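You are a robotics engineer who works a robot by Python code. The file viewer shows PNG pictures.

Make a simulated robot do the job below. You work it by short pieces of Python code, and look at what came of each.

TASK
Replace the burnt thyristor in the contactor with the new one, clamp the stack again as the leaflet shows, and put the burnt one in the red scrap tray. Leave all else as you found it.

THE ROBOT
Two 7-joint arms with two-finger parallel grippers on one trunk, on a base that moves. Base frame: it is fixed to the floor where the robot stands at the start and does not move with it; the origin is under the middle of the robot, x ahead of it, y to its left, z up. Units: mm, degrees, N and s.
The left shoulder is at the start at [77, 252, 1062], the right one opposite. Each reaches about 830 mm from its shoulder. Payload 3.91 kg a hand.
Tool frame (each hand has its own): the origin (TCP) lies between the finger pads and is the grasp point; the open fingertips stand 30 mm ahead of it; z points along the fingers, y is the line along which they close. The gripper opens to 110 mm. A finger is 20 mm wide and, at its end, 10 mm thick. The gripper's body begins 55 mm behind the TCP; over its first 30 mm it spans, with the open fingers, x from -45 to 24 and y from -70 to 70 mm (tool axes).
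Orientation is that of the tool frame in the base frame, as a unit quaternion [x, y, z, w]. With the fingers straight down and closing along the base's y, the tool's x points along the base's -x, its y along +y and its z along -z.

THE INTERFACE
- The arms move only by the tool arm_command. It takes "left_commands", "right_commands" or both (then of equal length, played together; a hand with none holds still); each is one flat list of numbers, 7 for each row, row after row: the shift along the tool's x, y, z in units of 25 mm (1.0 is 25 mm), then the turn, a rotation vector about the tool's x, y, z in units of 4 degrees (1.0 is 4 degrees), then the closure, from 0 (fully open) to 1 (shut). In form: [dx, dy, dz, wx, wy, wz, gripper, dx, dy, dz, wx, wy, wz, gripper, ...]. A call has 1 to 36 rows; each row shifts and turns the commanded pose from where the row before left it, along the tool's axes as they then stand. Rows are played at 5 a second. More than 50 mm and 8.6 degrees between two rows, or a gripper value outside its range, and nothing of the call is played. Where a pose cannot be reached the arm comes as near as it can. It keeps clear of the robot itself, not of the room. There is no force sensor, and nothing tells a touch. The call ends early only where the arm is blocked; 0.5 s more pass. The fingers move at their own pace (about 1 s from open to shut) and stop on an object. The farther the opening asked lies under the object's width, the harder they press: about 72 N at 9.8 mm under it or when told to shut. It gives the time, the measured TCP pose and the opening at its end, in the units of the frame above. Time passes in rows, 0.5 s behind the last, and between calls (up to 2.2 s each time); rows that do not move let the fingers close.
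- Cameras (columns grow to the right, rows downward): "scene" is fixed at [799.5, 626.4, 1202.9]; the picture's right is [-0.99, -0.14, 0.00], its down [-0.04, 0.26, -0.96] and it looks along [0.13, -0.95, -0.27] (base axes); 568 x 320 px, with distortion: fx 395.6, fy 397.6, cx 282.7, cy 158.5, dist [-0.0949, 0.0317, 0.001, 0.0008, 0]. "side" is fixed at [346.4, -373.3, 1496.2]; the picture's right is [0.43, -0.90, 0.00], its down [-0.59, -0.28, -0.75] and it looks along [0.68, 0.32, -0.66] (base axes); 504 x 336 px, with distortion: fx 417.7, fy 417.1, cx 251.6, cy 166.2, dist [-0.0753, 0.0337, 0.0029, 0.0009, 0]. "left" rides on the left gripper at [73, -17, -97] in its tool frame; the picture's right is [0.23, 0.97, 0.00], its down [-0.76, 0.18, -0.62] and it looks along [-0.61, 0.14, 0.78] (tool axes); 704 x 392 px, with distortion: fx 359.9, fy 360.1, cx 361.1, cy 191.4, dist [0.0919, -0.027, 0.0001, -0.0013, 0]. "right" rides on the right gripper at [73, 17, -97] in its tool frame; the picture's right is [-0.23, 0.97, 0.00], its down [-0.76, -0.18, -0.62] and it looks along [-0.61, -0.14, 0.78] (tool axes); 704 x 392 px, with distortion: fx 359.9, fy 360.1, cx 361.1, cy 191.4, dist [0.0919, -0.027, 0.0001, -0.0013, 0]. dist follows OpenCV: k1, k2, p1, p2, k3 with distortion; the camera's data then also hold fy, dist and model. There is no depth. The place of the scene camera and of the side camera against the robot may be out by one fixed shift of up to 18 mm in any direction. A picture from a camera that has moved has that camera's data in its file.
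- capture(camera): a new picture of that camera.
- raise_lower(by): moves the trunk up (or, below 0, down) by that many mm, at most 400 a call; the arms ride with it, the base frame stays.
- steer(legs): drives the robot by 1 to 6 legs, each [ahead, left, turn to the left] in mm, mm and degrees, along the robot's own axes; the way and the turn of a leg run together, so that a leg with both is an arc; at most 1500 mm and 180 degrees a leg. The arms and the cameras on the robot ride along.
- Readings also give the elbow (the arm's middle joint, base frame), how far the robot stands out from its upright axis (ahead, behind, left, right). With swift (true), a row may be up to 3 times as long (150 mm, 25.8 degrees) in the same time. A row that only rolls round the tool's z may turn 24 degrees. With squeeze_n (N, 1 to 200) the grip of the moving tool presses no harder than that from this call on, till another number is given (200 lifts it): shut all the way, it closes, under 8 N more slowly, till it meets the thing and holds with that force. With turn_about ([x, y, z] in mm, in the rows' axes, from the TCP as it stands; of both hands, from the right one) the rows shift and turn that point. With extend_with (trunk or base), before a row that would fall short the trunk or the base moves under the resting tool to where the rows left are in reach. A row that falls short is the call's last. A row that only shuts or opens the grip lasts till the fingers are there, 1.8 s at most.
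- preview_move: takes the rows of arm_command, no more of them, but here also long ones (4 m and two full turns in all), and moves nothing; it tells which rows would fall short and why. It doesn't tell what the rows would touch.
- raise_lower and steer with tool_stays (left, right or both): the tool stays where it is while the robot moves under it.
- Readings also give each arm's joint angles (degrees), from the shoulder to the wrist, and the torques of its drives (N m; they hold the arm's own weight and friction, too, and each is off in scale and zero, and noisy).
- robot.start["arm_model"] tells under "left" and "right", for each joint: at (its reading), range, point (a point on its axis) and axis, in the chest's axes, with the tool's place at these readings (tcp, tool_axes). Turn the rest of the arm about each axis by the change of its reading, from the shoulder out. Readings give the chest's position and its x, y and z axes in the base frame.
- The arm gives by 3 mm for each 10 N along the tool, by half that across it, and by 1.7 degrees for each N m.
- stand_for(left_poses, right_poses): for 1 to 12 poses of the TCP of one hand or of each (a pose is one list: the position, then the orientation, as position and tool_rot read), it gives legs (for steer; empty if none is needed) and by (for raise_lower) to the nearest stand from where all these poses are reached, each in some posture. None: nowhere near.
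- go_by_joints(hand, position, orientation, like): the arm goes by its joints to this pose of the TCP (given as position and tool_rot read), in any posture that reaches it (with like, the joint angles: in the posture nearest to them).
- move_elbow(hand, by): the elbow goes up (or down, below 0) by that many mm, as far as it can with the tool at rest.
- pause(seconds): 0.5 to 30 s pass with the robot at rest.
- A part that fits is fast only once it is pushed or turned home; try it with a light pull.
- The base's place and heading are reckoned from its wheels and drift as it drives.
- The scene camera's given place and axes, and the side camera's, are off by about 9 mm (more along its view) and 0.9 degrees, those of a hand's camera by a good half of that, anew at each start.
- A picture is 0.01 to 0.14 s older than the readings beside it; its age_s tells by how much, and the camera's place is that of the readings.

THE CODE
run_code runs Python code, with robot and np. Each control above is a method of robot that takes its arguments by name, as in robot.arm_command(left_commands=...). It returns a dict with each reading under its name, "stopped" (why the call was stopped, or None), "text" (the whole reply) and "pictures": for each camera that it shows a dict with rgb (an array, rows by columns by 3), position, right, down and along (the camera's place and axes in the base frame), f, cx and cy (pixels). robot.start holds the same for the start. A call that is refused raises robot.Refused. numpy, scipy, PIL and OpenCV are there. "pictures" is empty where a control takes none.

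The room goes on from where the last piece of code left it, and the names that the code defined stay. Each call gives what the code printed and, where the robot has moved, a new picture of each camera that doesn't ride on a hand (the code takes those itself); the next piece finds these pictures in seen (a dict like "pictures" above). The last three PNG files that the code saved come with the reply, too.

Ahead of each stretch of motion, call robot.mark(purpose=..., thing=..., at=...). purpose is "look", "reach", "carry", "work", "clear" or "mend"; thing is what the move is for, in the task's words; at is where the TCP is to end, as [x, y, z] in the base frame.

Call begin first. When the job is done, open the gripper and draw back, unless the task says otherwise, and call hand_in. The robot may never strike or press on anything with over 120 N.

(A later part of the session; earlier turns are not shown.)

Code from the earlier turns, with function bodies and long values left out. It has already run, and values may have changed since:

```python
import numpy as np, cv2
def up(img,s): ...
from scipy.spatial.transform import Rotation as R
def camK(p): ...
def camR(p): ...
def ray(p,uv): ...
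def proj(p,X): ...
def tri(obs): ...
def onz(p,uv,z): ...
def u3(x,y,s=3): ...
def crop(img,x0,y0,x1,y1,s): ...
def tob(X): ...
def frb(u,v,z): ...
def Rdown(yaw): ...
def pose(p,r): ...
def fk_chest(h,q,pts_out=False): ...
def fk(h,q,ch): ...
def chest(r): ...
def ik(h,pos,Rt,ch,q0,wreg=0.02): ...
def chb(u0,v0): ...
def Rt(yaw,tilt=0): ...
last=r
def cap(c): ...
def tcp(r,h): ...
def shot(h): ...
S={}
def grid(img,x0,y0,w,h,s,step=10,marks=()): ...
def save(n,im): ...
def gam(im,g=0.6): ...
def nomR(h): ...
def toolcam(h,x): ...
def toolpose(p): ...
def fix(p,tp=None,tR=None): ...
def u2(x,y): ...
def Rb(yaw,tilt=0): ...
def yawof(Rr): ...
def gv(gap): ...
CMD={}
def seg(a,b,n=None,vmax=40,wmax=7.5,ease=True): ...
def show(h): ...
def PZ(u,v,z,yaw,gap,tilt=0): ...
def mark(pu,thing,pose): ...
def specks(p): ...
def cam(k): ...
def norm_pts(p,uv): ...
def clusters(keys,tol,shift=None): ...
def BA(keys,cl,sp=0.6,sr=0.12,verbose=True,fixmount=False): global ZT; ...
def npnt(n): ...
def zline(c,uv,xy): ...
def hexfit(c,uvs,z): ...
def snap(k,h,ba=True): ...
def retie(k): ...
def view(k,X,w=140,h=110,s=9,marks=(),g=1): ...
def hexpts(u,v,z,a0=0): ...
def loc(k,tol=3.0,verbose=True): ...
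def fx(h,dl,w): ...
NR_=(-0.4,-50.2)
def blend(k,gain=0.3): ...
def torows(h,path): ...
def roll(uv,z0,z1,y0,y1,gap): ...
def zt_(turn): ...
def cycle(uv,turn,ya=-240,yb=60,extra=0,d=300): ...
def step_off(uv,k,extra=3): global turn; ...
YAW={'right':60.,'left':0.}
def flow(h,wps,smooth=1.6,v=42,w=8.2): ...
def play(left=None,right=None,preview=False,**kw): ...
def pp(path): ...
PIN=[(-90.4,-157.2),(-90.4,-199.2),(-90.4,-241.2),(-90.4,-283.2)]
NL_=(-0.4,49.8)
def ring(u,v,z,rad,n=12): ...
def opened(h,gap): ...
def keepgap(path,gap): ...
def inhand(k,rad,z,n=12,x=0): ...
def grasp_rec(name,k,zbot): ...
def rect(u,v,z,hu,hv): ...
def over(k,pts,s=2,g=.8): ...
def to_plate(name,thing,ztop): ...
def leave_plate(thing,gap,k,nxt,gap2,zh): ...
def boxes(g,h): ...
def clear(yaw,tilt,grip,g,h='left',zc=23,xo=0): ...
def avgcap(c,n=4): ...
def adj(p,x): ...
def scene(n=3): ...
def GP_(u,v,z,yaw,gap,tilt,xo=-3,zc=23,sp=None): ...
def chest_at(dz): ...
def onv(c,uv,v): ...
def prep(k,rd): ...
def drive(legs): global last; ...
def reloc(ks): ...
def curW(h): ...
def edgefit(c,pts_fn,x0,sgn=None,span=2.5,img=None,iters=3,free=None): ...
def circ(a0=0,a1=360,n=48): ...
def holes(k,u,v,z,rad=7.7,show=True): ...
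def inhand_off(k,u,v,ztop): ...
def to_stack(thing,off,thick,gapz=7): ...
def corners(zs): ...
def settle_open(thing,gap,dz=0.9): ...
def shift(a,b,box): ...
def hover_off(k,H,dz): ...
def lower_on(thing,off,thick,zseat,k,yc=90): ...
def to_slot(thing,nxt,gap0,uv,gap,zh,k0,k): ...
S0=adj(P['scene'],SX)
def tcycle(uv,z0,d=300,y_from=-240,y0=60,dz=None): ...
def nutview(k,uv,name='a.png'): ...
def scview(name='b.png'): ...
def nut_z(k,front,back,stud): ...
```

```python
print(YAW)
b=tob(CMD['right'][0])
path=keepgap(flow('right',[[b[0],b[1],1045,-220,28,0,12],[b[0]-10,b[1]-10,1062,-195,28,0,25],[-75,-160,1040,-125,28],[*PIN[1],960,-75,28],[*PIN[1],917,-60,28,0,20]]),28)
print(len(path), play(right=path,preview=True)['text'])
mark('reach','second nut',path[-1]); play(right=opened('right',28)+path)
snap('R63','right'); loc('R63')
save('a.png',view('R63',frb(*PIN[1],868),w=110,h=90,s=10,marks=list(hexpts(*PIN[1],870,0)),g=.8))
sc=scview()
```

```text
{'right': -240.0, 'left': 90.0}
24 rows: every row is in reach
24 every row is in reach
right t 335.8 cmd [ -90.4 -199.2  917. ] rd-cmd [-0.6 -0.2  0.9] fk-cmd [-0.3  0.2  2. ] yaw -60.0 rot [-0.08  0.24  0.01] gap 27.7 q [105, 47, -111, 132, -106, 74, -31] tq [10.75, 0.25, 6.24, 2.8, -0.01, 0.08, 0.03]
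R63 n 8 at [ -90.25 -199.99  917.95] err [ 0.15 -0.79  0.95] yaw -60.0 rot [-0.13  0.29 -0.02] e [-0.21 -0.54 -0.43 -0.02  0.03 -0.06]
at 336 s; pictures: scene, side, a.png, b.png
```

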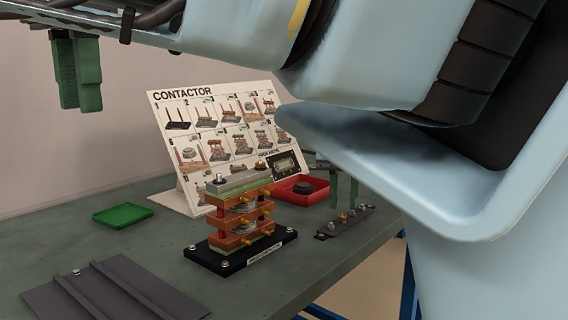

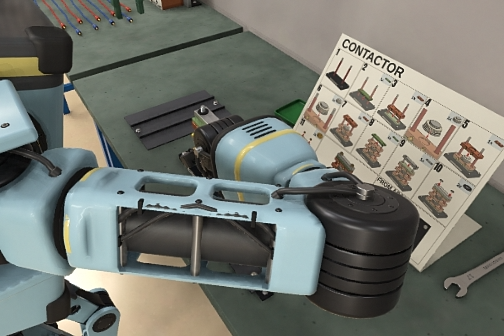

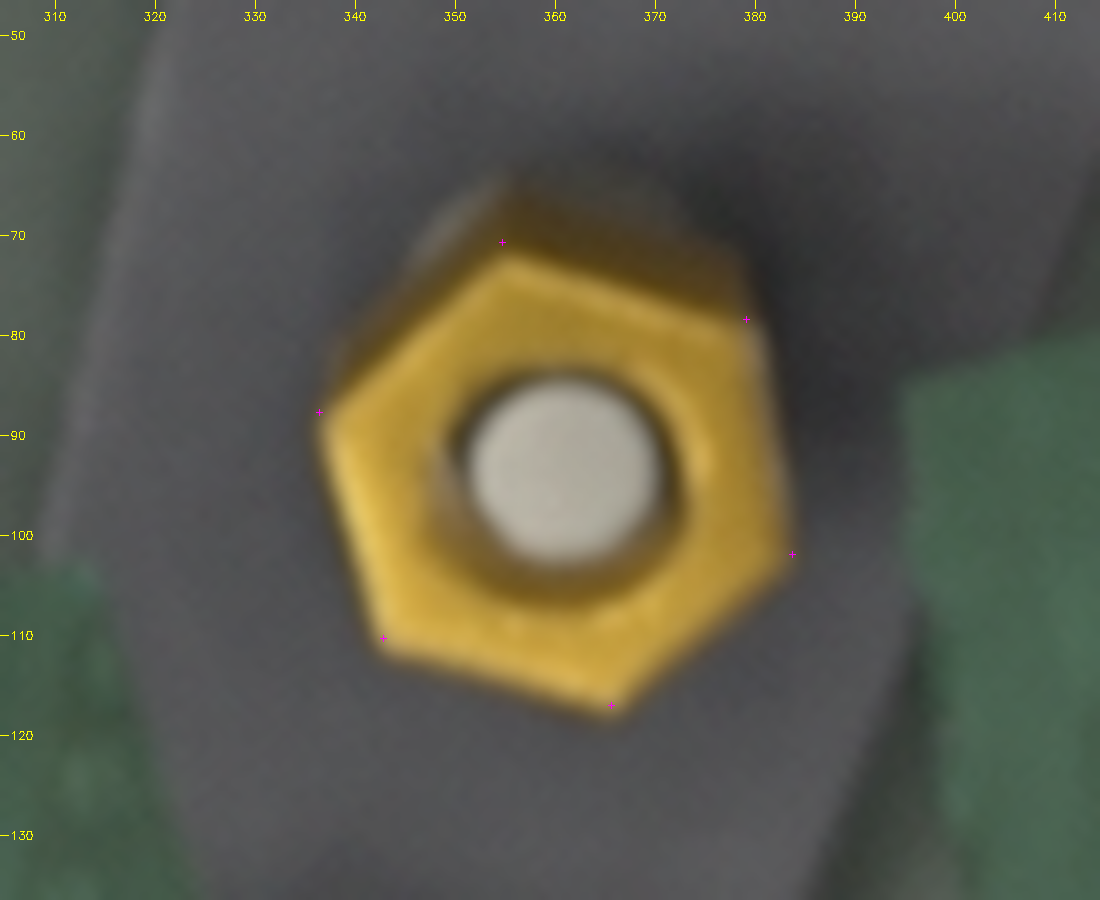

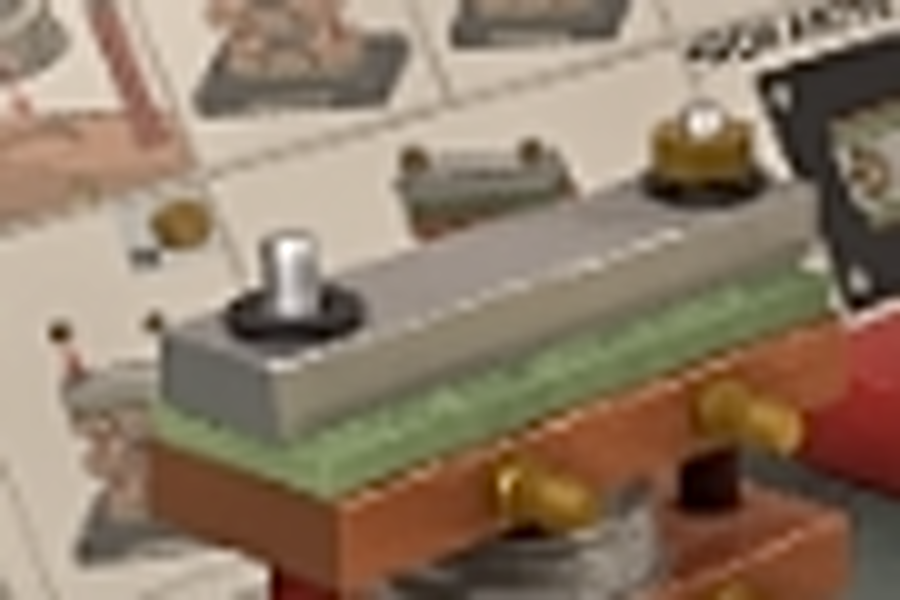

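```python
c=cam('R63')
m,rr,a=hexfit(c,[(355.3,71.5),(380,79),(384.2,102.5),(366,118.3),(342.8,111.7),(336.3,88.5)],870); print(m,rr,a)
blend('R63',0.6)
N1=(m[0]-0.05,m[1]+0.1)
path=flow('right',[[*N1,900,-60,28,0,10],[*N1,894.6,-60,28,0,4]])
mark('reach','second nut',path[-1]); play(right=path,squeeze_n=200)
snap('R64','right'); loc('R64')
e=tob(S['R64']['p1'])-np.array([*N1,894.6])
if np.hypot(*e[:2])<0.9 and -1<e[2]<0.8:
    play(right=opened('right',0),squeeze_n=200)
else:
    blend('R64',0.7); play(right=[PZ(*N1,894.6,-60,28),PZ(*N1,894.6,-60,0)],squeeze_n=200)
snap('R65','right'); loc('R65')
hb=tob(S['R65']['p1'])
save('a.png',view('R65',frb(*PIN[1],868),w=110,h=90,s=10,marks=list(hexpts(hb[0],hb[1],870,0)),g=.8))
```

```text
[ -90.16 -199.51] [10.1 10.3 10.  10.2 10.3 10.2] 0.1
right t 337.0 cmd [ -90.2 -199.4  894.6] rd-cmd [-0.3  1.2  0.7] fk-cmd [0.4 2.1 2.6] yaw -60.2 rot [-0.16  0.33 -0.15] gap 27.7 q [102, 46, -112, 130, -109, 73, -30] tq [10.4, 1.05, 6.0, 3.5, -0.04, 0.05, 0.0]
R64 n 8 at [ -89.69 -198.33  896.06] err [0.52 1.08 1.46] yaw -60.2 rot [-0.11  0.31 -0.22] e [-0.29 -0.33 -0.16 -0.02  0.03 -0.05]
right t 337.6 cmd [ -90.2 -199.4  894.6] rd-cmd [-1.7  0.5 -0.1] fk-cmd [-1.3  1.2  1.5] yaw -59.7 rot [-0.   -0.16  0.26] gap 15.9 q [102, 47, -113, 131, -110, 73, -31] tq [10.98, 0.96, 6.31, 3.03, 0.03, 0.11, -0.03]
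R65 n 8 at [ -91.08 -199.14  894.92] err [-0.87  0.27  0.32] yaw -59.7 rot [-0.03 -0.16  0.33] e [ 0.16 -0.63 -0.39 -0.02 -0.01 -0.02]
at 338 s; pictures: scene, side, a.png
```

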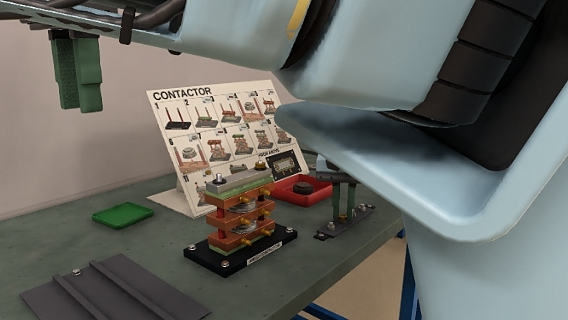

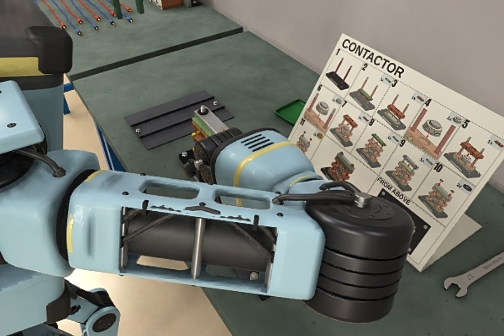

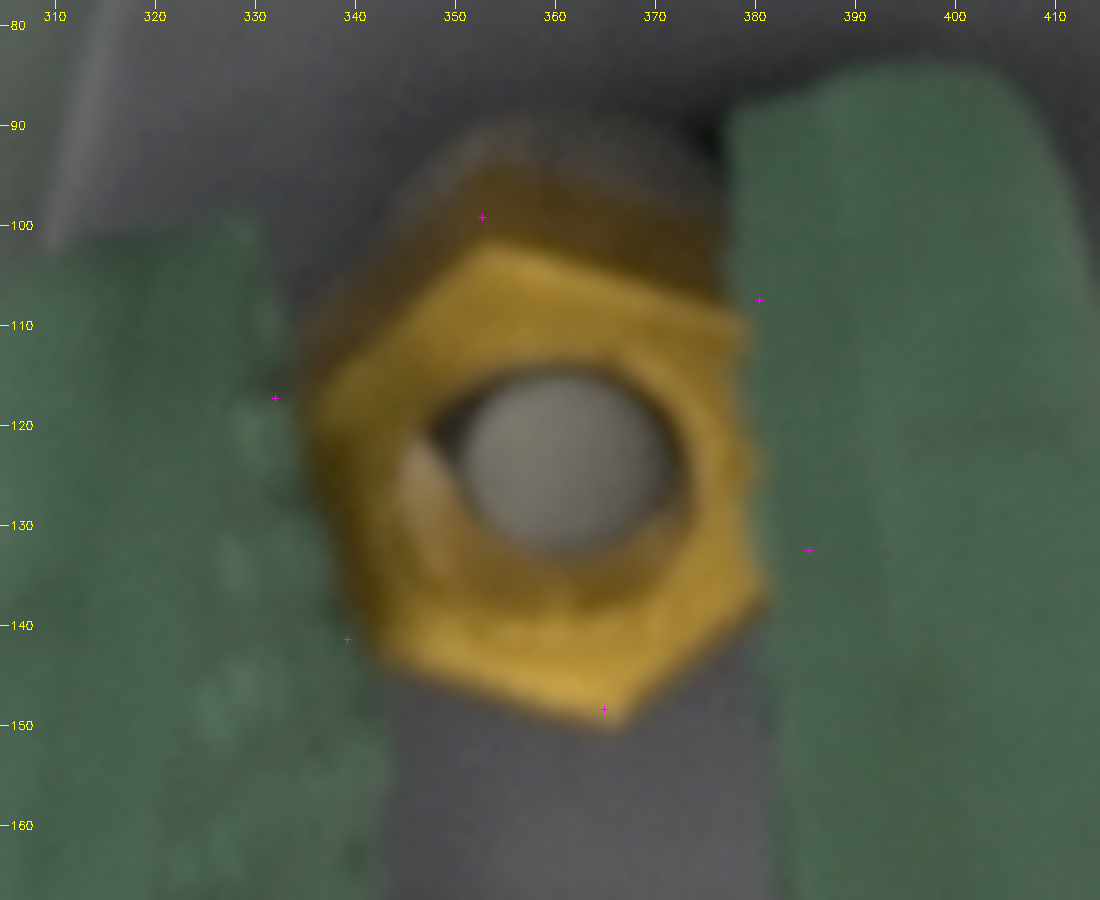

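```python
b=tob(CMD['right'][0]); T=(NL_[0]-0.35,NL_[1]-0.55)
path=flow('right',[[b[0],b[1],908,-60,0,0,6],[b[0],b[1],950,-48,0,0,25],[-75,-130,1040,-10,0],[-15,10,1064,38,0],[T[0],T[1]-2,1053,58,0,0,22],[*T,1039,60,0,0,8]])
print(len(path))
mark('carry','second nut',path[-1]); play(right=path,squeeze_n=200)
snap('R66','right'); loc('R66')
hb=tob(S['R66']['p1'])
save('a.png',view('R66',frb(*NL_,1007),w=110,h=90,s=10,marks=list(hexpts(hb[0],hb[1],hb[2]-24.9,0))+[frb(NL_[0]+4*np.cos(a),NL_[1]+4*np.sin(a),1003) for a in np.arange(12)*np.pi/6],g=.8))
```

```text
21
right t 342.1 cmd [  -0.8   49.2 1039. ] rd-cmd [-1.3 -1.   0.7] fk-cmd [-1.6  0.2  1.5] yaw 60.3 rot [0.22 0.06 0.33] gap 15.9 q [113, 4, -95, 90, -84, 85, -153] tq [13.79, 0.78, 7.84, -0.77, 0.05, 0.21, 0.01]
R66 n 28 at [  -2.31   48.29 1039.76] err [-1.56 -0.96  0.76] yaw 60.3 rot [ 0.12 -0.06  0.31] e [-0.02 -0.29 -0.29 -0.02 -0.   -0.04]
at 342 s; pictures: scene, side, a.png
```

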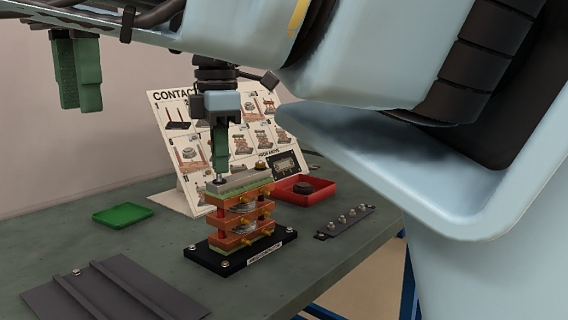

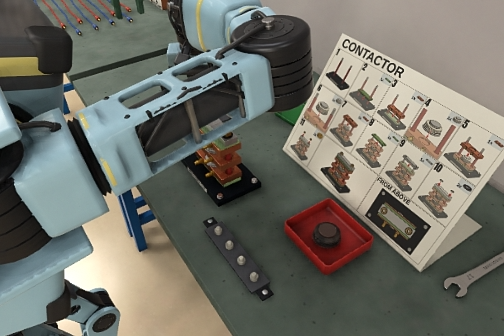

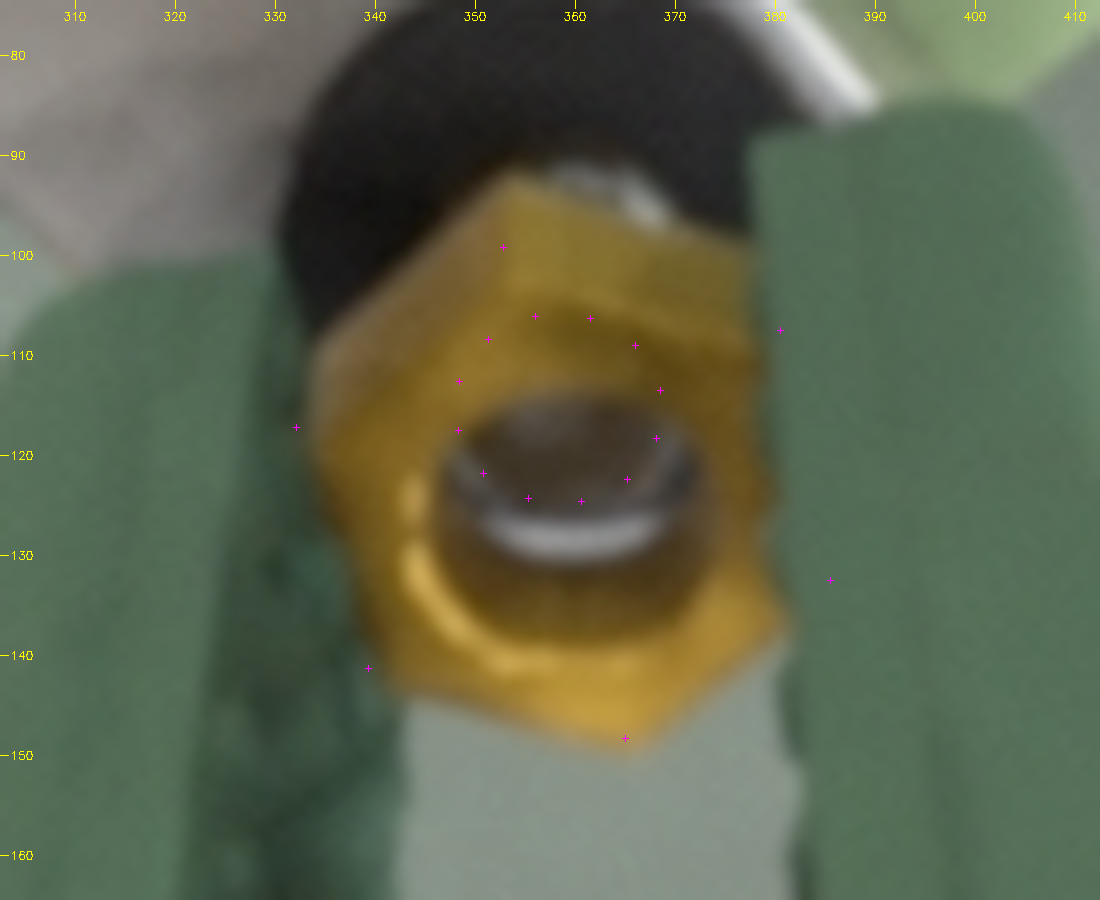

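```python
blend('R66',0.75)
path=flow('right',[[*T,1037,60,0,0,1.5],[*T,1028.9,60,0,0,2.2]])
mark('carry','second nut',path[-1]); play(right=path)
snap('R67','right'); loc('R67'); nutview('R67',NL_)
```

```text
right t 344.0 cmd [  -0.8   49.2 1028.9] rd-cmd [0.1 0.  1.2] fk-cmd [-0.5  1.1  1.6] yaw 59.7 rot [ 0.06 -0.22 -0.26] gap 15.9 q [112, 4, -96, 90, -85, 84, -152] tq [12.41, -1.15, 6.82, 0.55, 0.42, 0.16, 0.02]
R67 n 27 at [  -0.62   49.51 1029.76] err [0.13 0.26 0.86] yaw 59.8 rot [ 0.1  -0.18 -0.24] e [-0.15 -0.06 -0.28 -0.01  0.   -0.01]
at 344 s; pictures: scene, side, a.png
```

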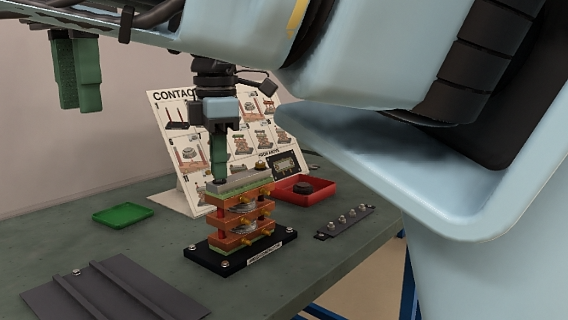

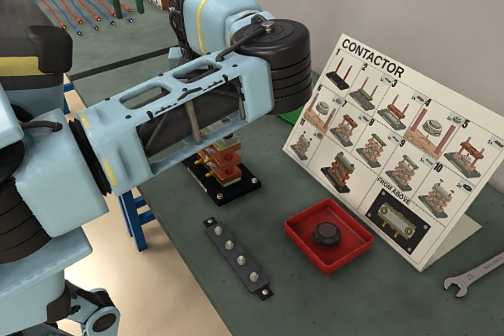

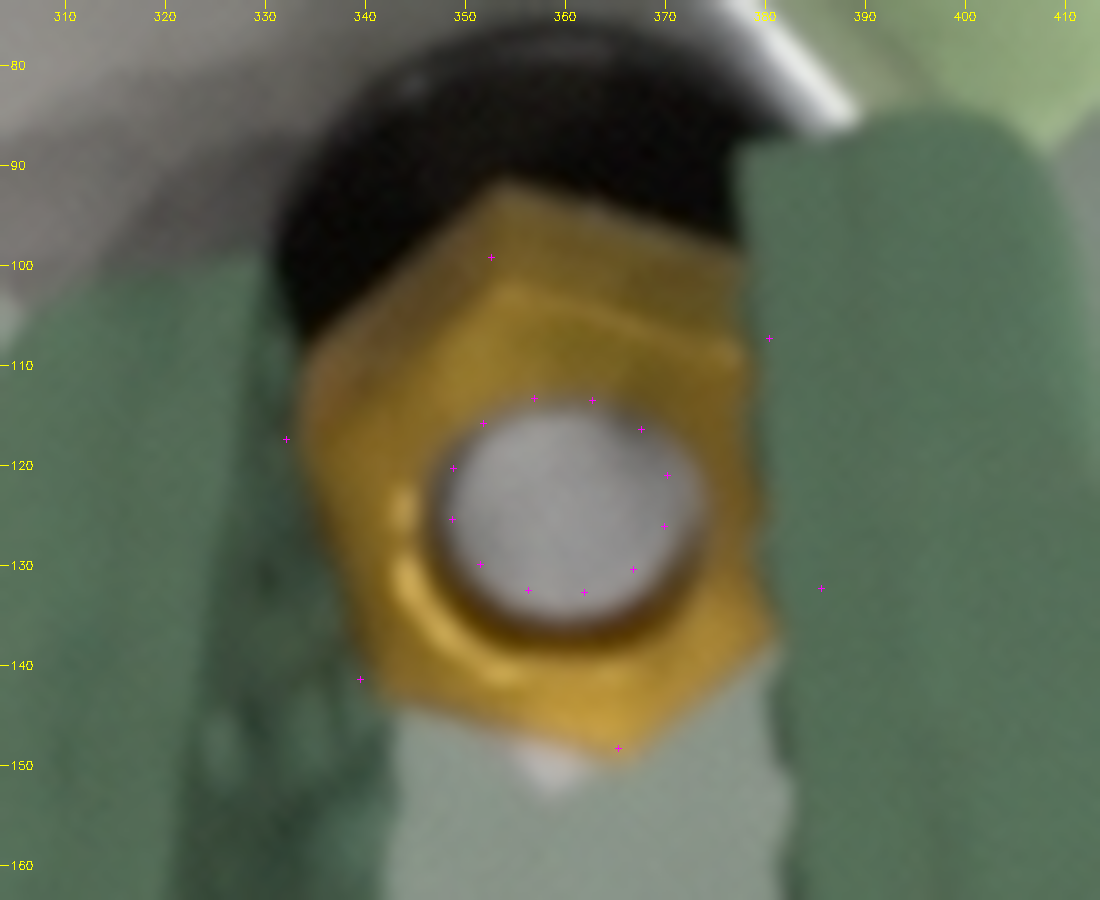

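```python
path=roll(NL_,1028.9,1027.5,60,-240,0)
print(play(right=path,preview=True)['text'])
mark('work','second nut',path[-1]); play(right=path)
snap('R68','right'); loc('R68'); nutview('R68',NL_,'c.png')
if tob(S['R68']['p1'])[2]<1029.3:
    play(right=tcycle(NL_,1027.7))
    snap('R69','right'); loc('R69'); nutview('R69',NL_); sc=scview()
```

```text
15 rows: every row is in reach
every row is in reach
right t 347.5 cmd [  -0.4   49.8 1027.5] rd-cmd [-0.4 -1.2  0.6] fk-cmd [-0.7  1.   1.3] yaw 119.7 rot [-0.16  0.   -0.31] gap 15.9 q [126, 0, -112, 90, -69, 69, 144] tq [12.86, 1.62, 5.85, -0.68, 0.39, 0.26, 0.03]
R68 n 15 at [  -0.5    49.58 1028.25] err [-0.1  -0.22  0.75] yaw 119.7 rot [-0.13 -0.04 -0.33] e [ 0.18 -0.31 -0.15 -0.01 -0.08 -0.03]
right t 355.1 cmd [  -0.4   49.8 1026.4] rd-cmd [-0.2 -0.3 -1.8] fk-cmd [ 0.5 -0.8 -1.2] yaw 119.4 rot [-0.33 -0.16 -0.55] gap 15.9 q [125, 0, -112, 90, -70, 70, 145] tq [13.32, 0.39, 7.33, -0.87, 0.58, -0.01, 0.03]
R69 n 14 at [  -0.12   49.4  1025.83] err [ 0.28 -0.4  -0.62] yaw 119.5 rot [-0.25 -0.12 -0.49] e [-0.04  0.03  0.54  0.06 -0.04  0.02]
at 355 s; pictures: scene, side, c.png, a.png, b.png
```

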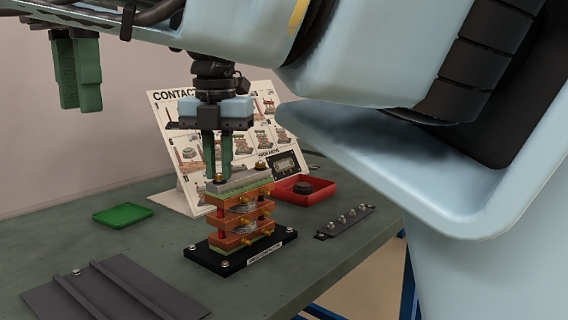

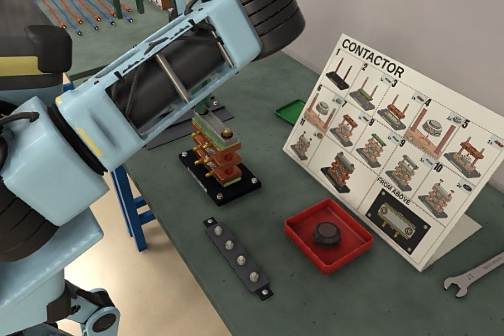

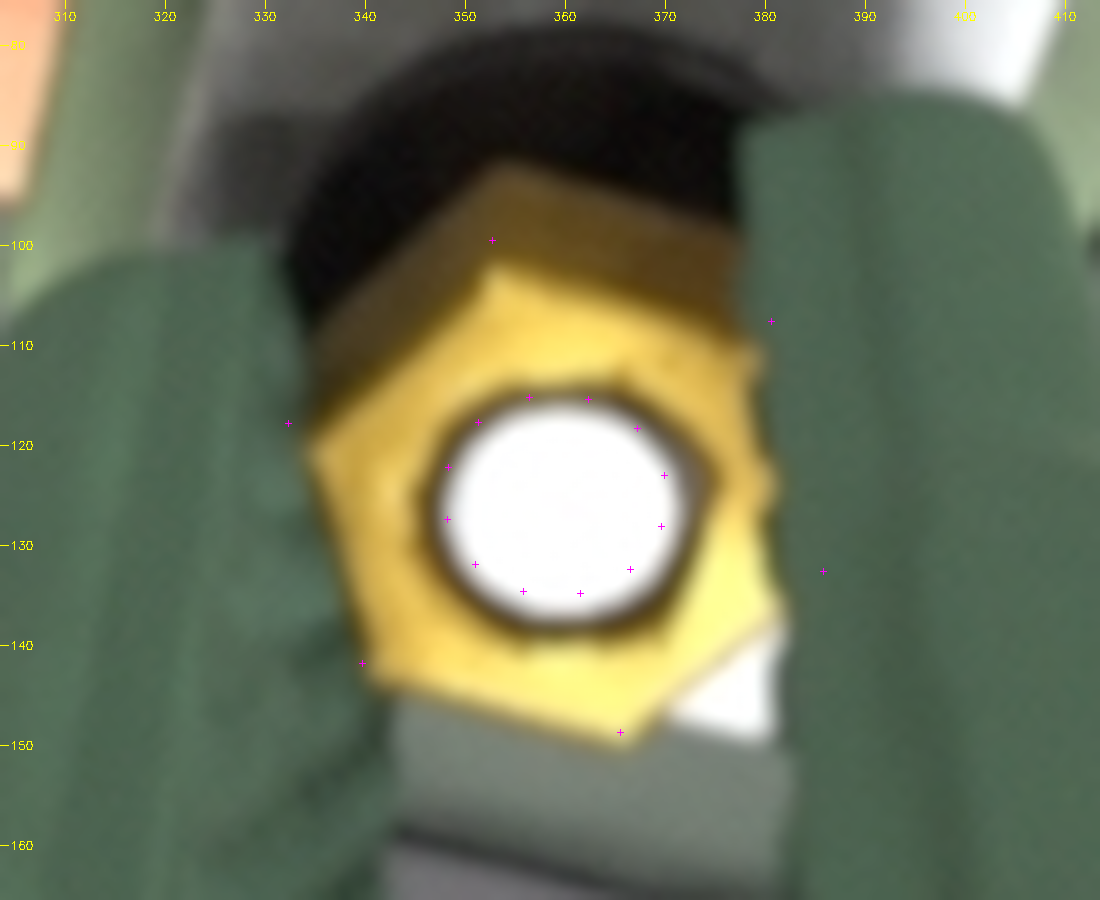

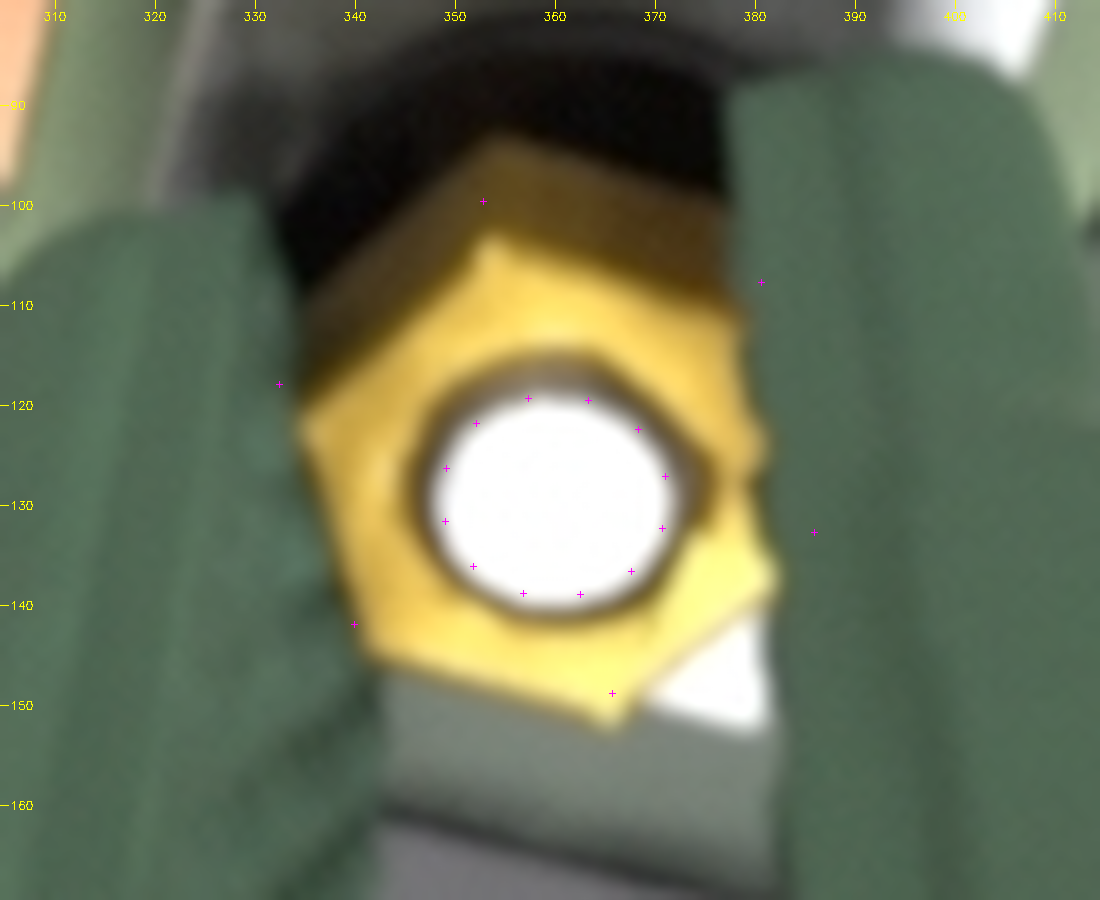

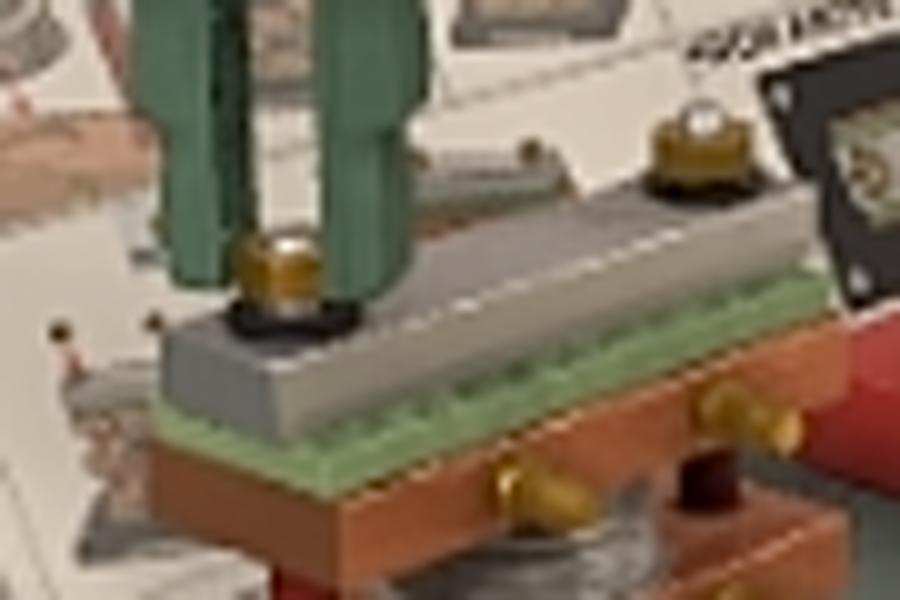

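```python
print(nut_z('R68',(353.3,101.8),(365.7,150.3),(359.7,126.5)),nut_z('R69',(353.7,102.7),(365.6,152.3),(359.8,129.9)))
mark('work','second nut',PZ(*NL_,1024,-240,0))
play(right=tcycle(NL_,1026.5))
snap('R70','right'); loc('R70')
play(right=tcycle(NL_,1025.3))
snap('R71','right'); loc('R71'); nutview('R71',NL_); sc=scview()
```

```text
(array([   0.04, 1003.56]), array([-0.77, 50.21])) (array([   0.05, 1002.18]), array([-0.39, 50.02]))
right t 362.7 cmd [  -0.4   49.8 1025.2] rd-cmd [-0.7 -0.7  0. ] fk-cmd [-0.1  0.4 -0.7] yaw 119.7 rot [-0.16  0.   -0.31] gap 15.9 q [124, 0, -111, 89, -71, 70, 145] tq [13.31, 2.06, 6.07, -1.34, 0.33, 0.3, 0.01]
R70 n 14 at [  -0.75   50.07 1024.6 ] err [-0.35  0.27 -0.65] yaw 119.7 rot [-0.18 -0.03 -0.25] e [ 0.07 -0.    0.02  0.01 -0.01  0.02]
right t 370.4 cmd [  -0.4   49.8 1024. ] rd-cmd [ 1.  -0.2 -0.8] fk-cmd [-0.6 -0.9 -0.1] yaw 119.7 rot [-0.32  0.01 -0.31] gap 15.9 q [124, 0, -111, 89, -72, 71, 145] tq [13.55, 2.07, 7.34, -1.16, 0.3, -0.21, 0.01]
R71 n 14 at [   0.06   49.17 1023.61] err [ 0.46 -0.63 -0.44] yaw 119.7 rot [-0.32  0.04 -0.27] e [ 0.13 -0.15  0.21  0.03 -0.03 -0.02]
at 370 s; pictures: scene, side, a.png, b.png
```

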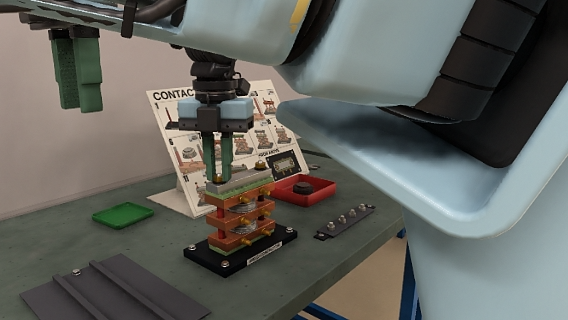

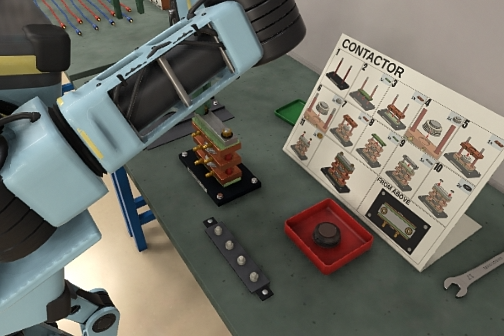

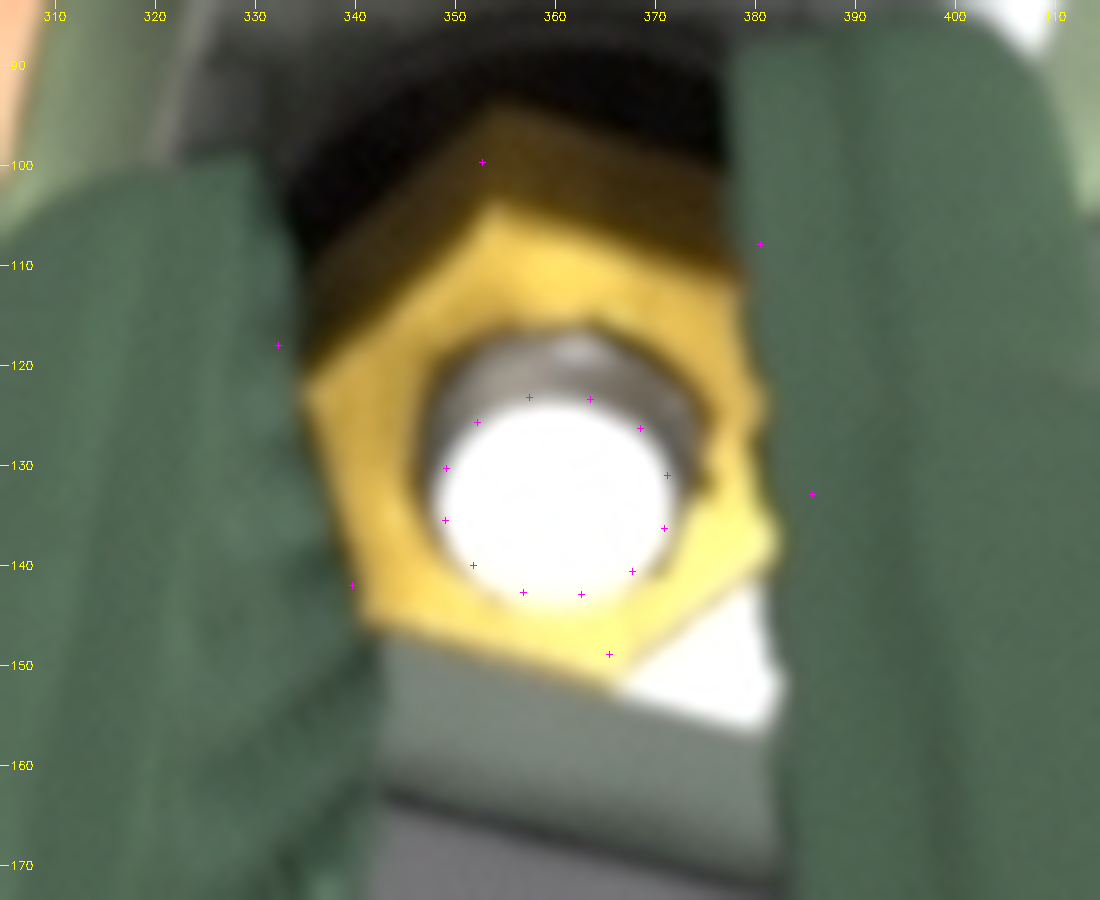

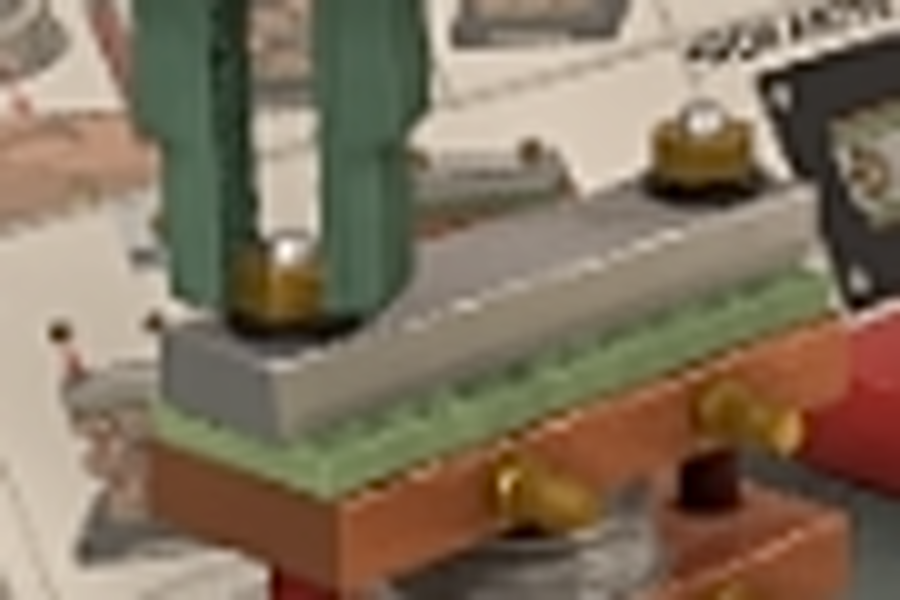

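```python
print(nut_z('R71',(354,103.7),(365.5,152.5),(360,134.2)))
path=tcycle(NL_,1024.7,d=200)
mark('work','second nut',path[-1]); r=play(right=path)
snap('R72','right'); loc('R72'); nutview('R72',NL_)
print(r.keys() if r is not None else last.keys())
```

```text
(array([  0.  , 999.54]), array([-0.47, 50.14]))
right t 377.1 cmd [  -0.4   49.8 1023.9] rd-cmd [0.3 0.2 0.3] fk-cmd [-0.5  0.3 -2.2] yaw -140.6 rot [-0.11 -0.12 -0.58] gap 15.9 q [118, 2, -104, 89, -78, 77, 47] tq [13.56, 0.08, 7.2, 0.5, 0.45, 0.19, 0.0]
R72 n 15 at [  -0.21   50.36 1023.59] err [ 0.19  0.56 -0.28] yaw -140.5 rot [-0.15 -0.06 -0.54] e [ 0.06  0.06  0.44 -0.04  0.03  0.07]
dict_keys(['stopped', 'text', 'time_s', 'left_position', 'left_tool_rot', 'left_finger_gap', 'left_joint angles', 'left_joint torques', 'left_elbow', 'right_position', 'right_tool_rot', 'right_finger_gap', 'right_joint angles', 'right_joint torques', 'right_elbow', "right joints allow a turn about the tool's z of", 'trunk travel left (down, up)', 'robot x, y, heading', 'stands out', 'chest position', 'chest axes', 'pictures'])
at 377 s; pictures: scene, side, a.png
```

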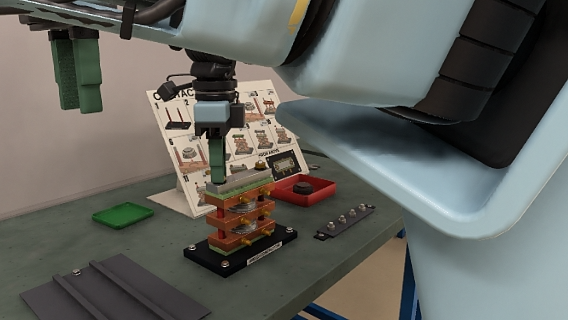

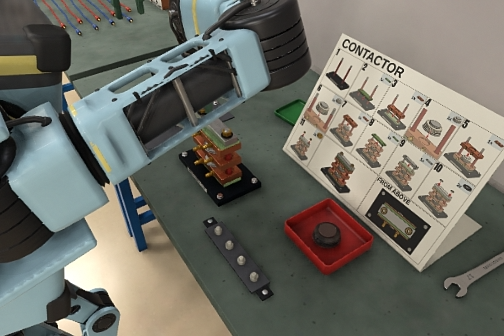

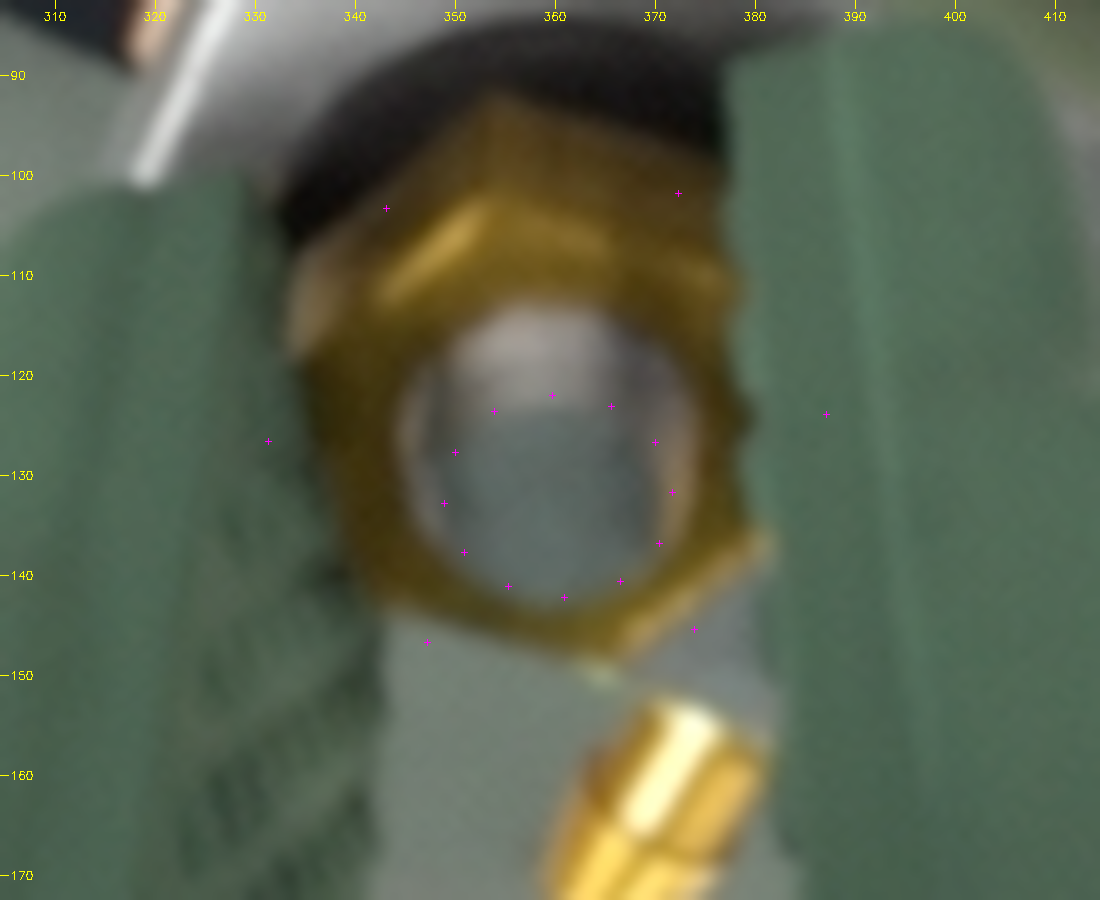

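```python
def step(uv,z,d):
    y=YAW['right']-d
    r=play(right=[PZ(*uv,z,y,0)+[y]],quiet=True)
    tq=r['right_joint torques'][6]; lag=(yawof(R.from_quat(r['right_tool_rot']))-y+180)%360-180
    print('yaw',y,'lag %.2f'%lag,'tq7',tq,'gap',r['right_finger_gap'],r['stopped']); return tq,lag,r['right_finger_gap']
zc=tob(CMD['right'][0])[2]
for i in range(6):
    tq,lag,g=step(NL_,zc,14)
    if abs(tq)>0.25 or g>16.3: break
snap('R73','right'); loc('R73'); nutview('R73',NL_); sc=scview()
```

```text
yaw -154.0 lag -0.11 tq7 0.01 gap 15.9 None
yaw -168.0 lag -0.19 tq7 0.01 gap 15.9 None
yaw -182.0 lag -0.35 tq7 0.0 gap 15.9 None
yaw -196.0 lag -0.11 tq7 0.06 gap 15.9 None
yaw -210.0 lag -0.32 tq7 0.02 gap 15.9 None
yaw -224.0 lag -0.15 tq7 0.06 gap 15.9 None
R73 n 13 at [  -0.01   49.66 1023.45] err [ 0.39 -0.14 -0.42] yaw 135.8 rot [-0.17  0.03 -0.18] e [-0.45 -0.31 -0.21  0.02 -0.01  0.01]
at 380 s; pictures: scene, side, a.png, b.png
```

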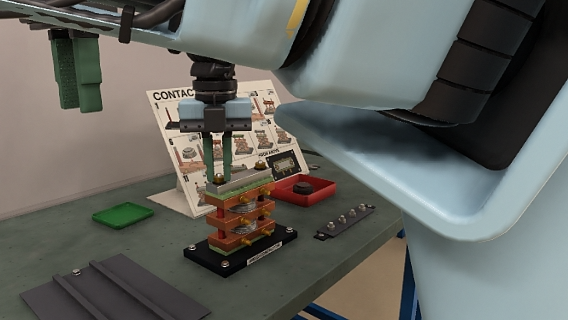

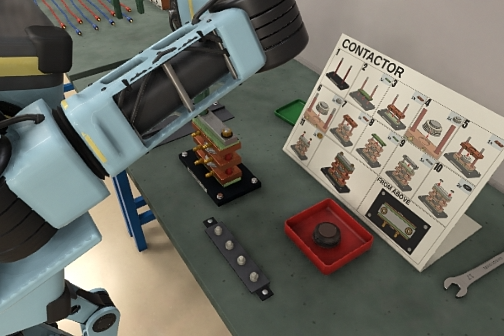

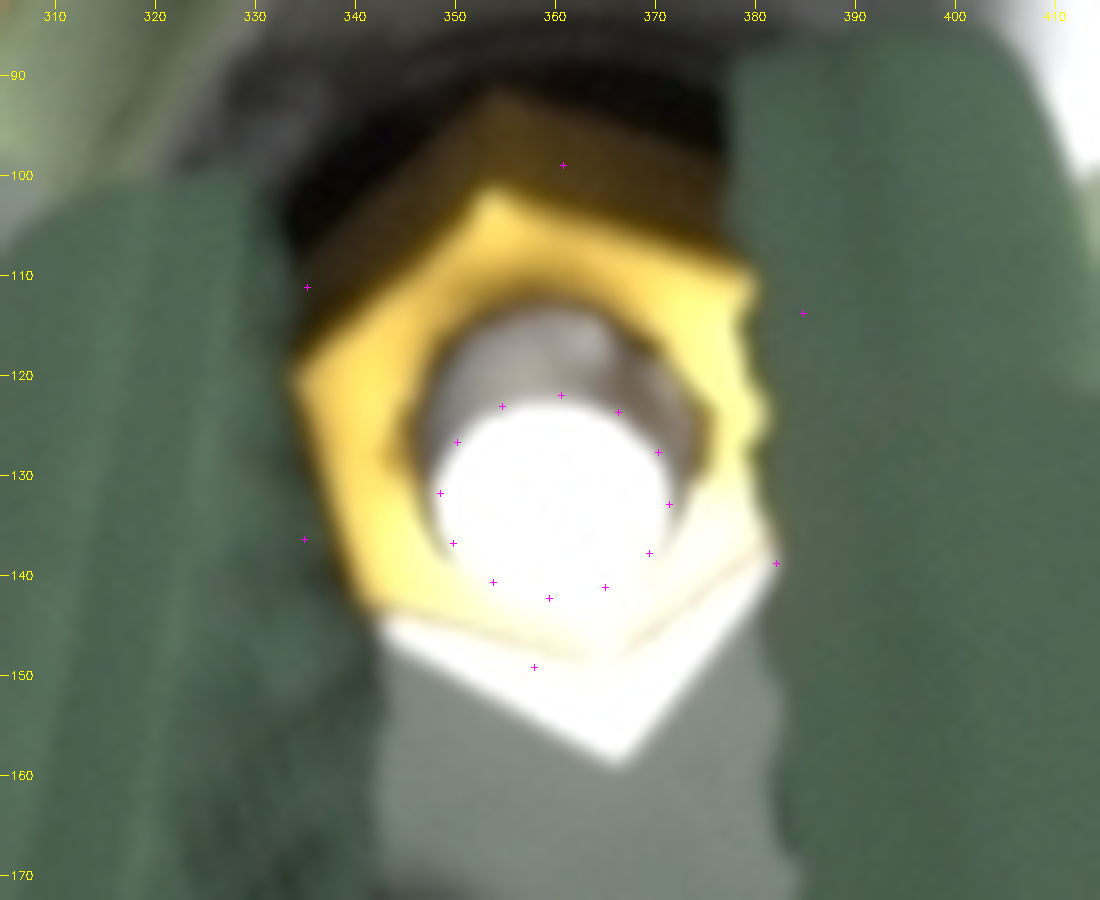

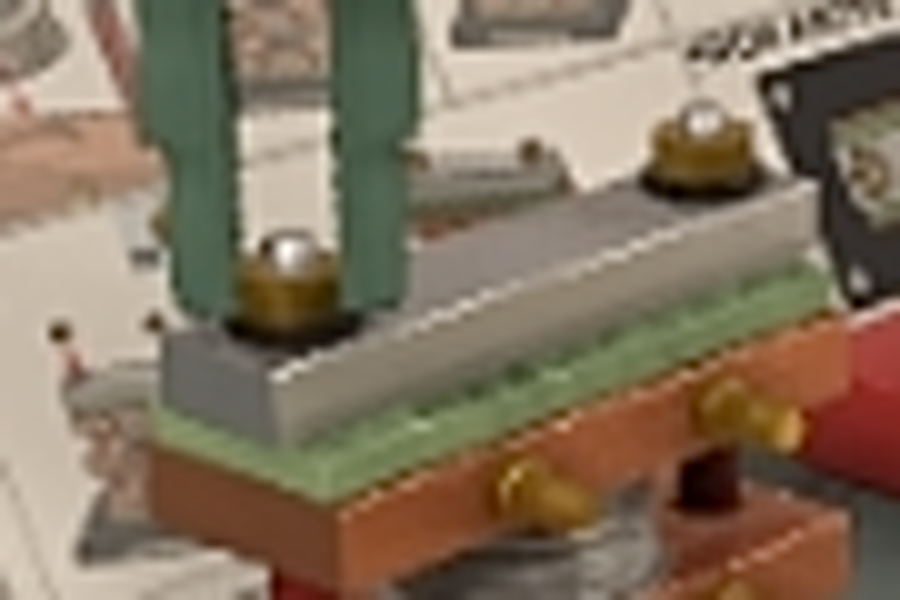

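```python
print(nut_z('R73',(353.8,101),(365,149),(359.9,133)))
sc=scene(10); SC73=sc
a=S0 if isinstance(S0,np.ndarray) else S0['rgb']
A=up(gam(a[160:245,195:285],.8),11); B=up(gam(sc['rgb'][160:245,195:285],.8),11)
save('a.png',A); save('b.png',B)
```

```text
(array([  0.1 , 998.14]), array([-0.5 , 50.02]))
at 380 s; pictures: a.png, b.png
```

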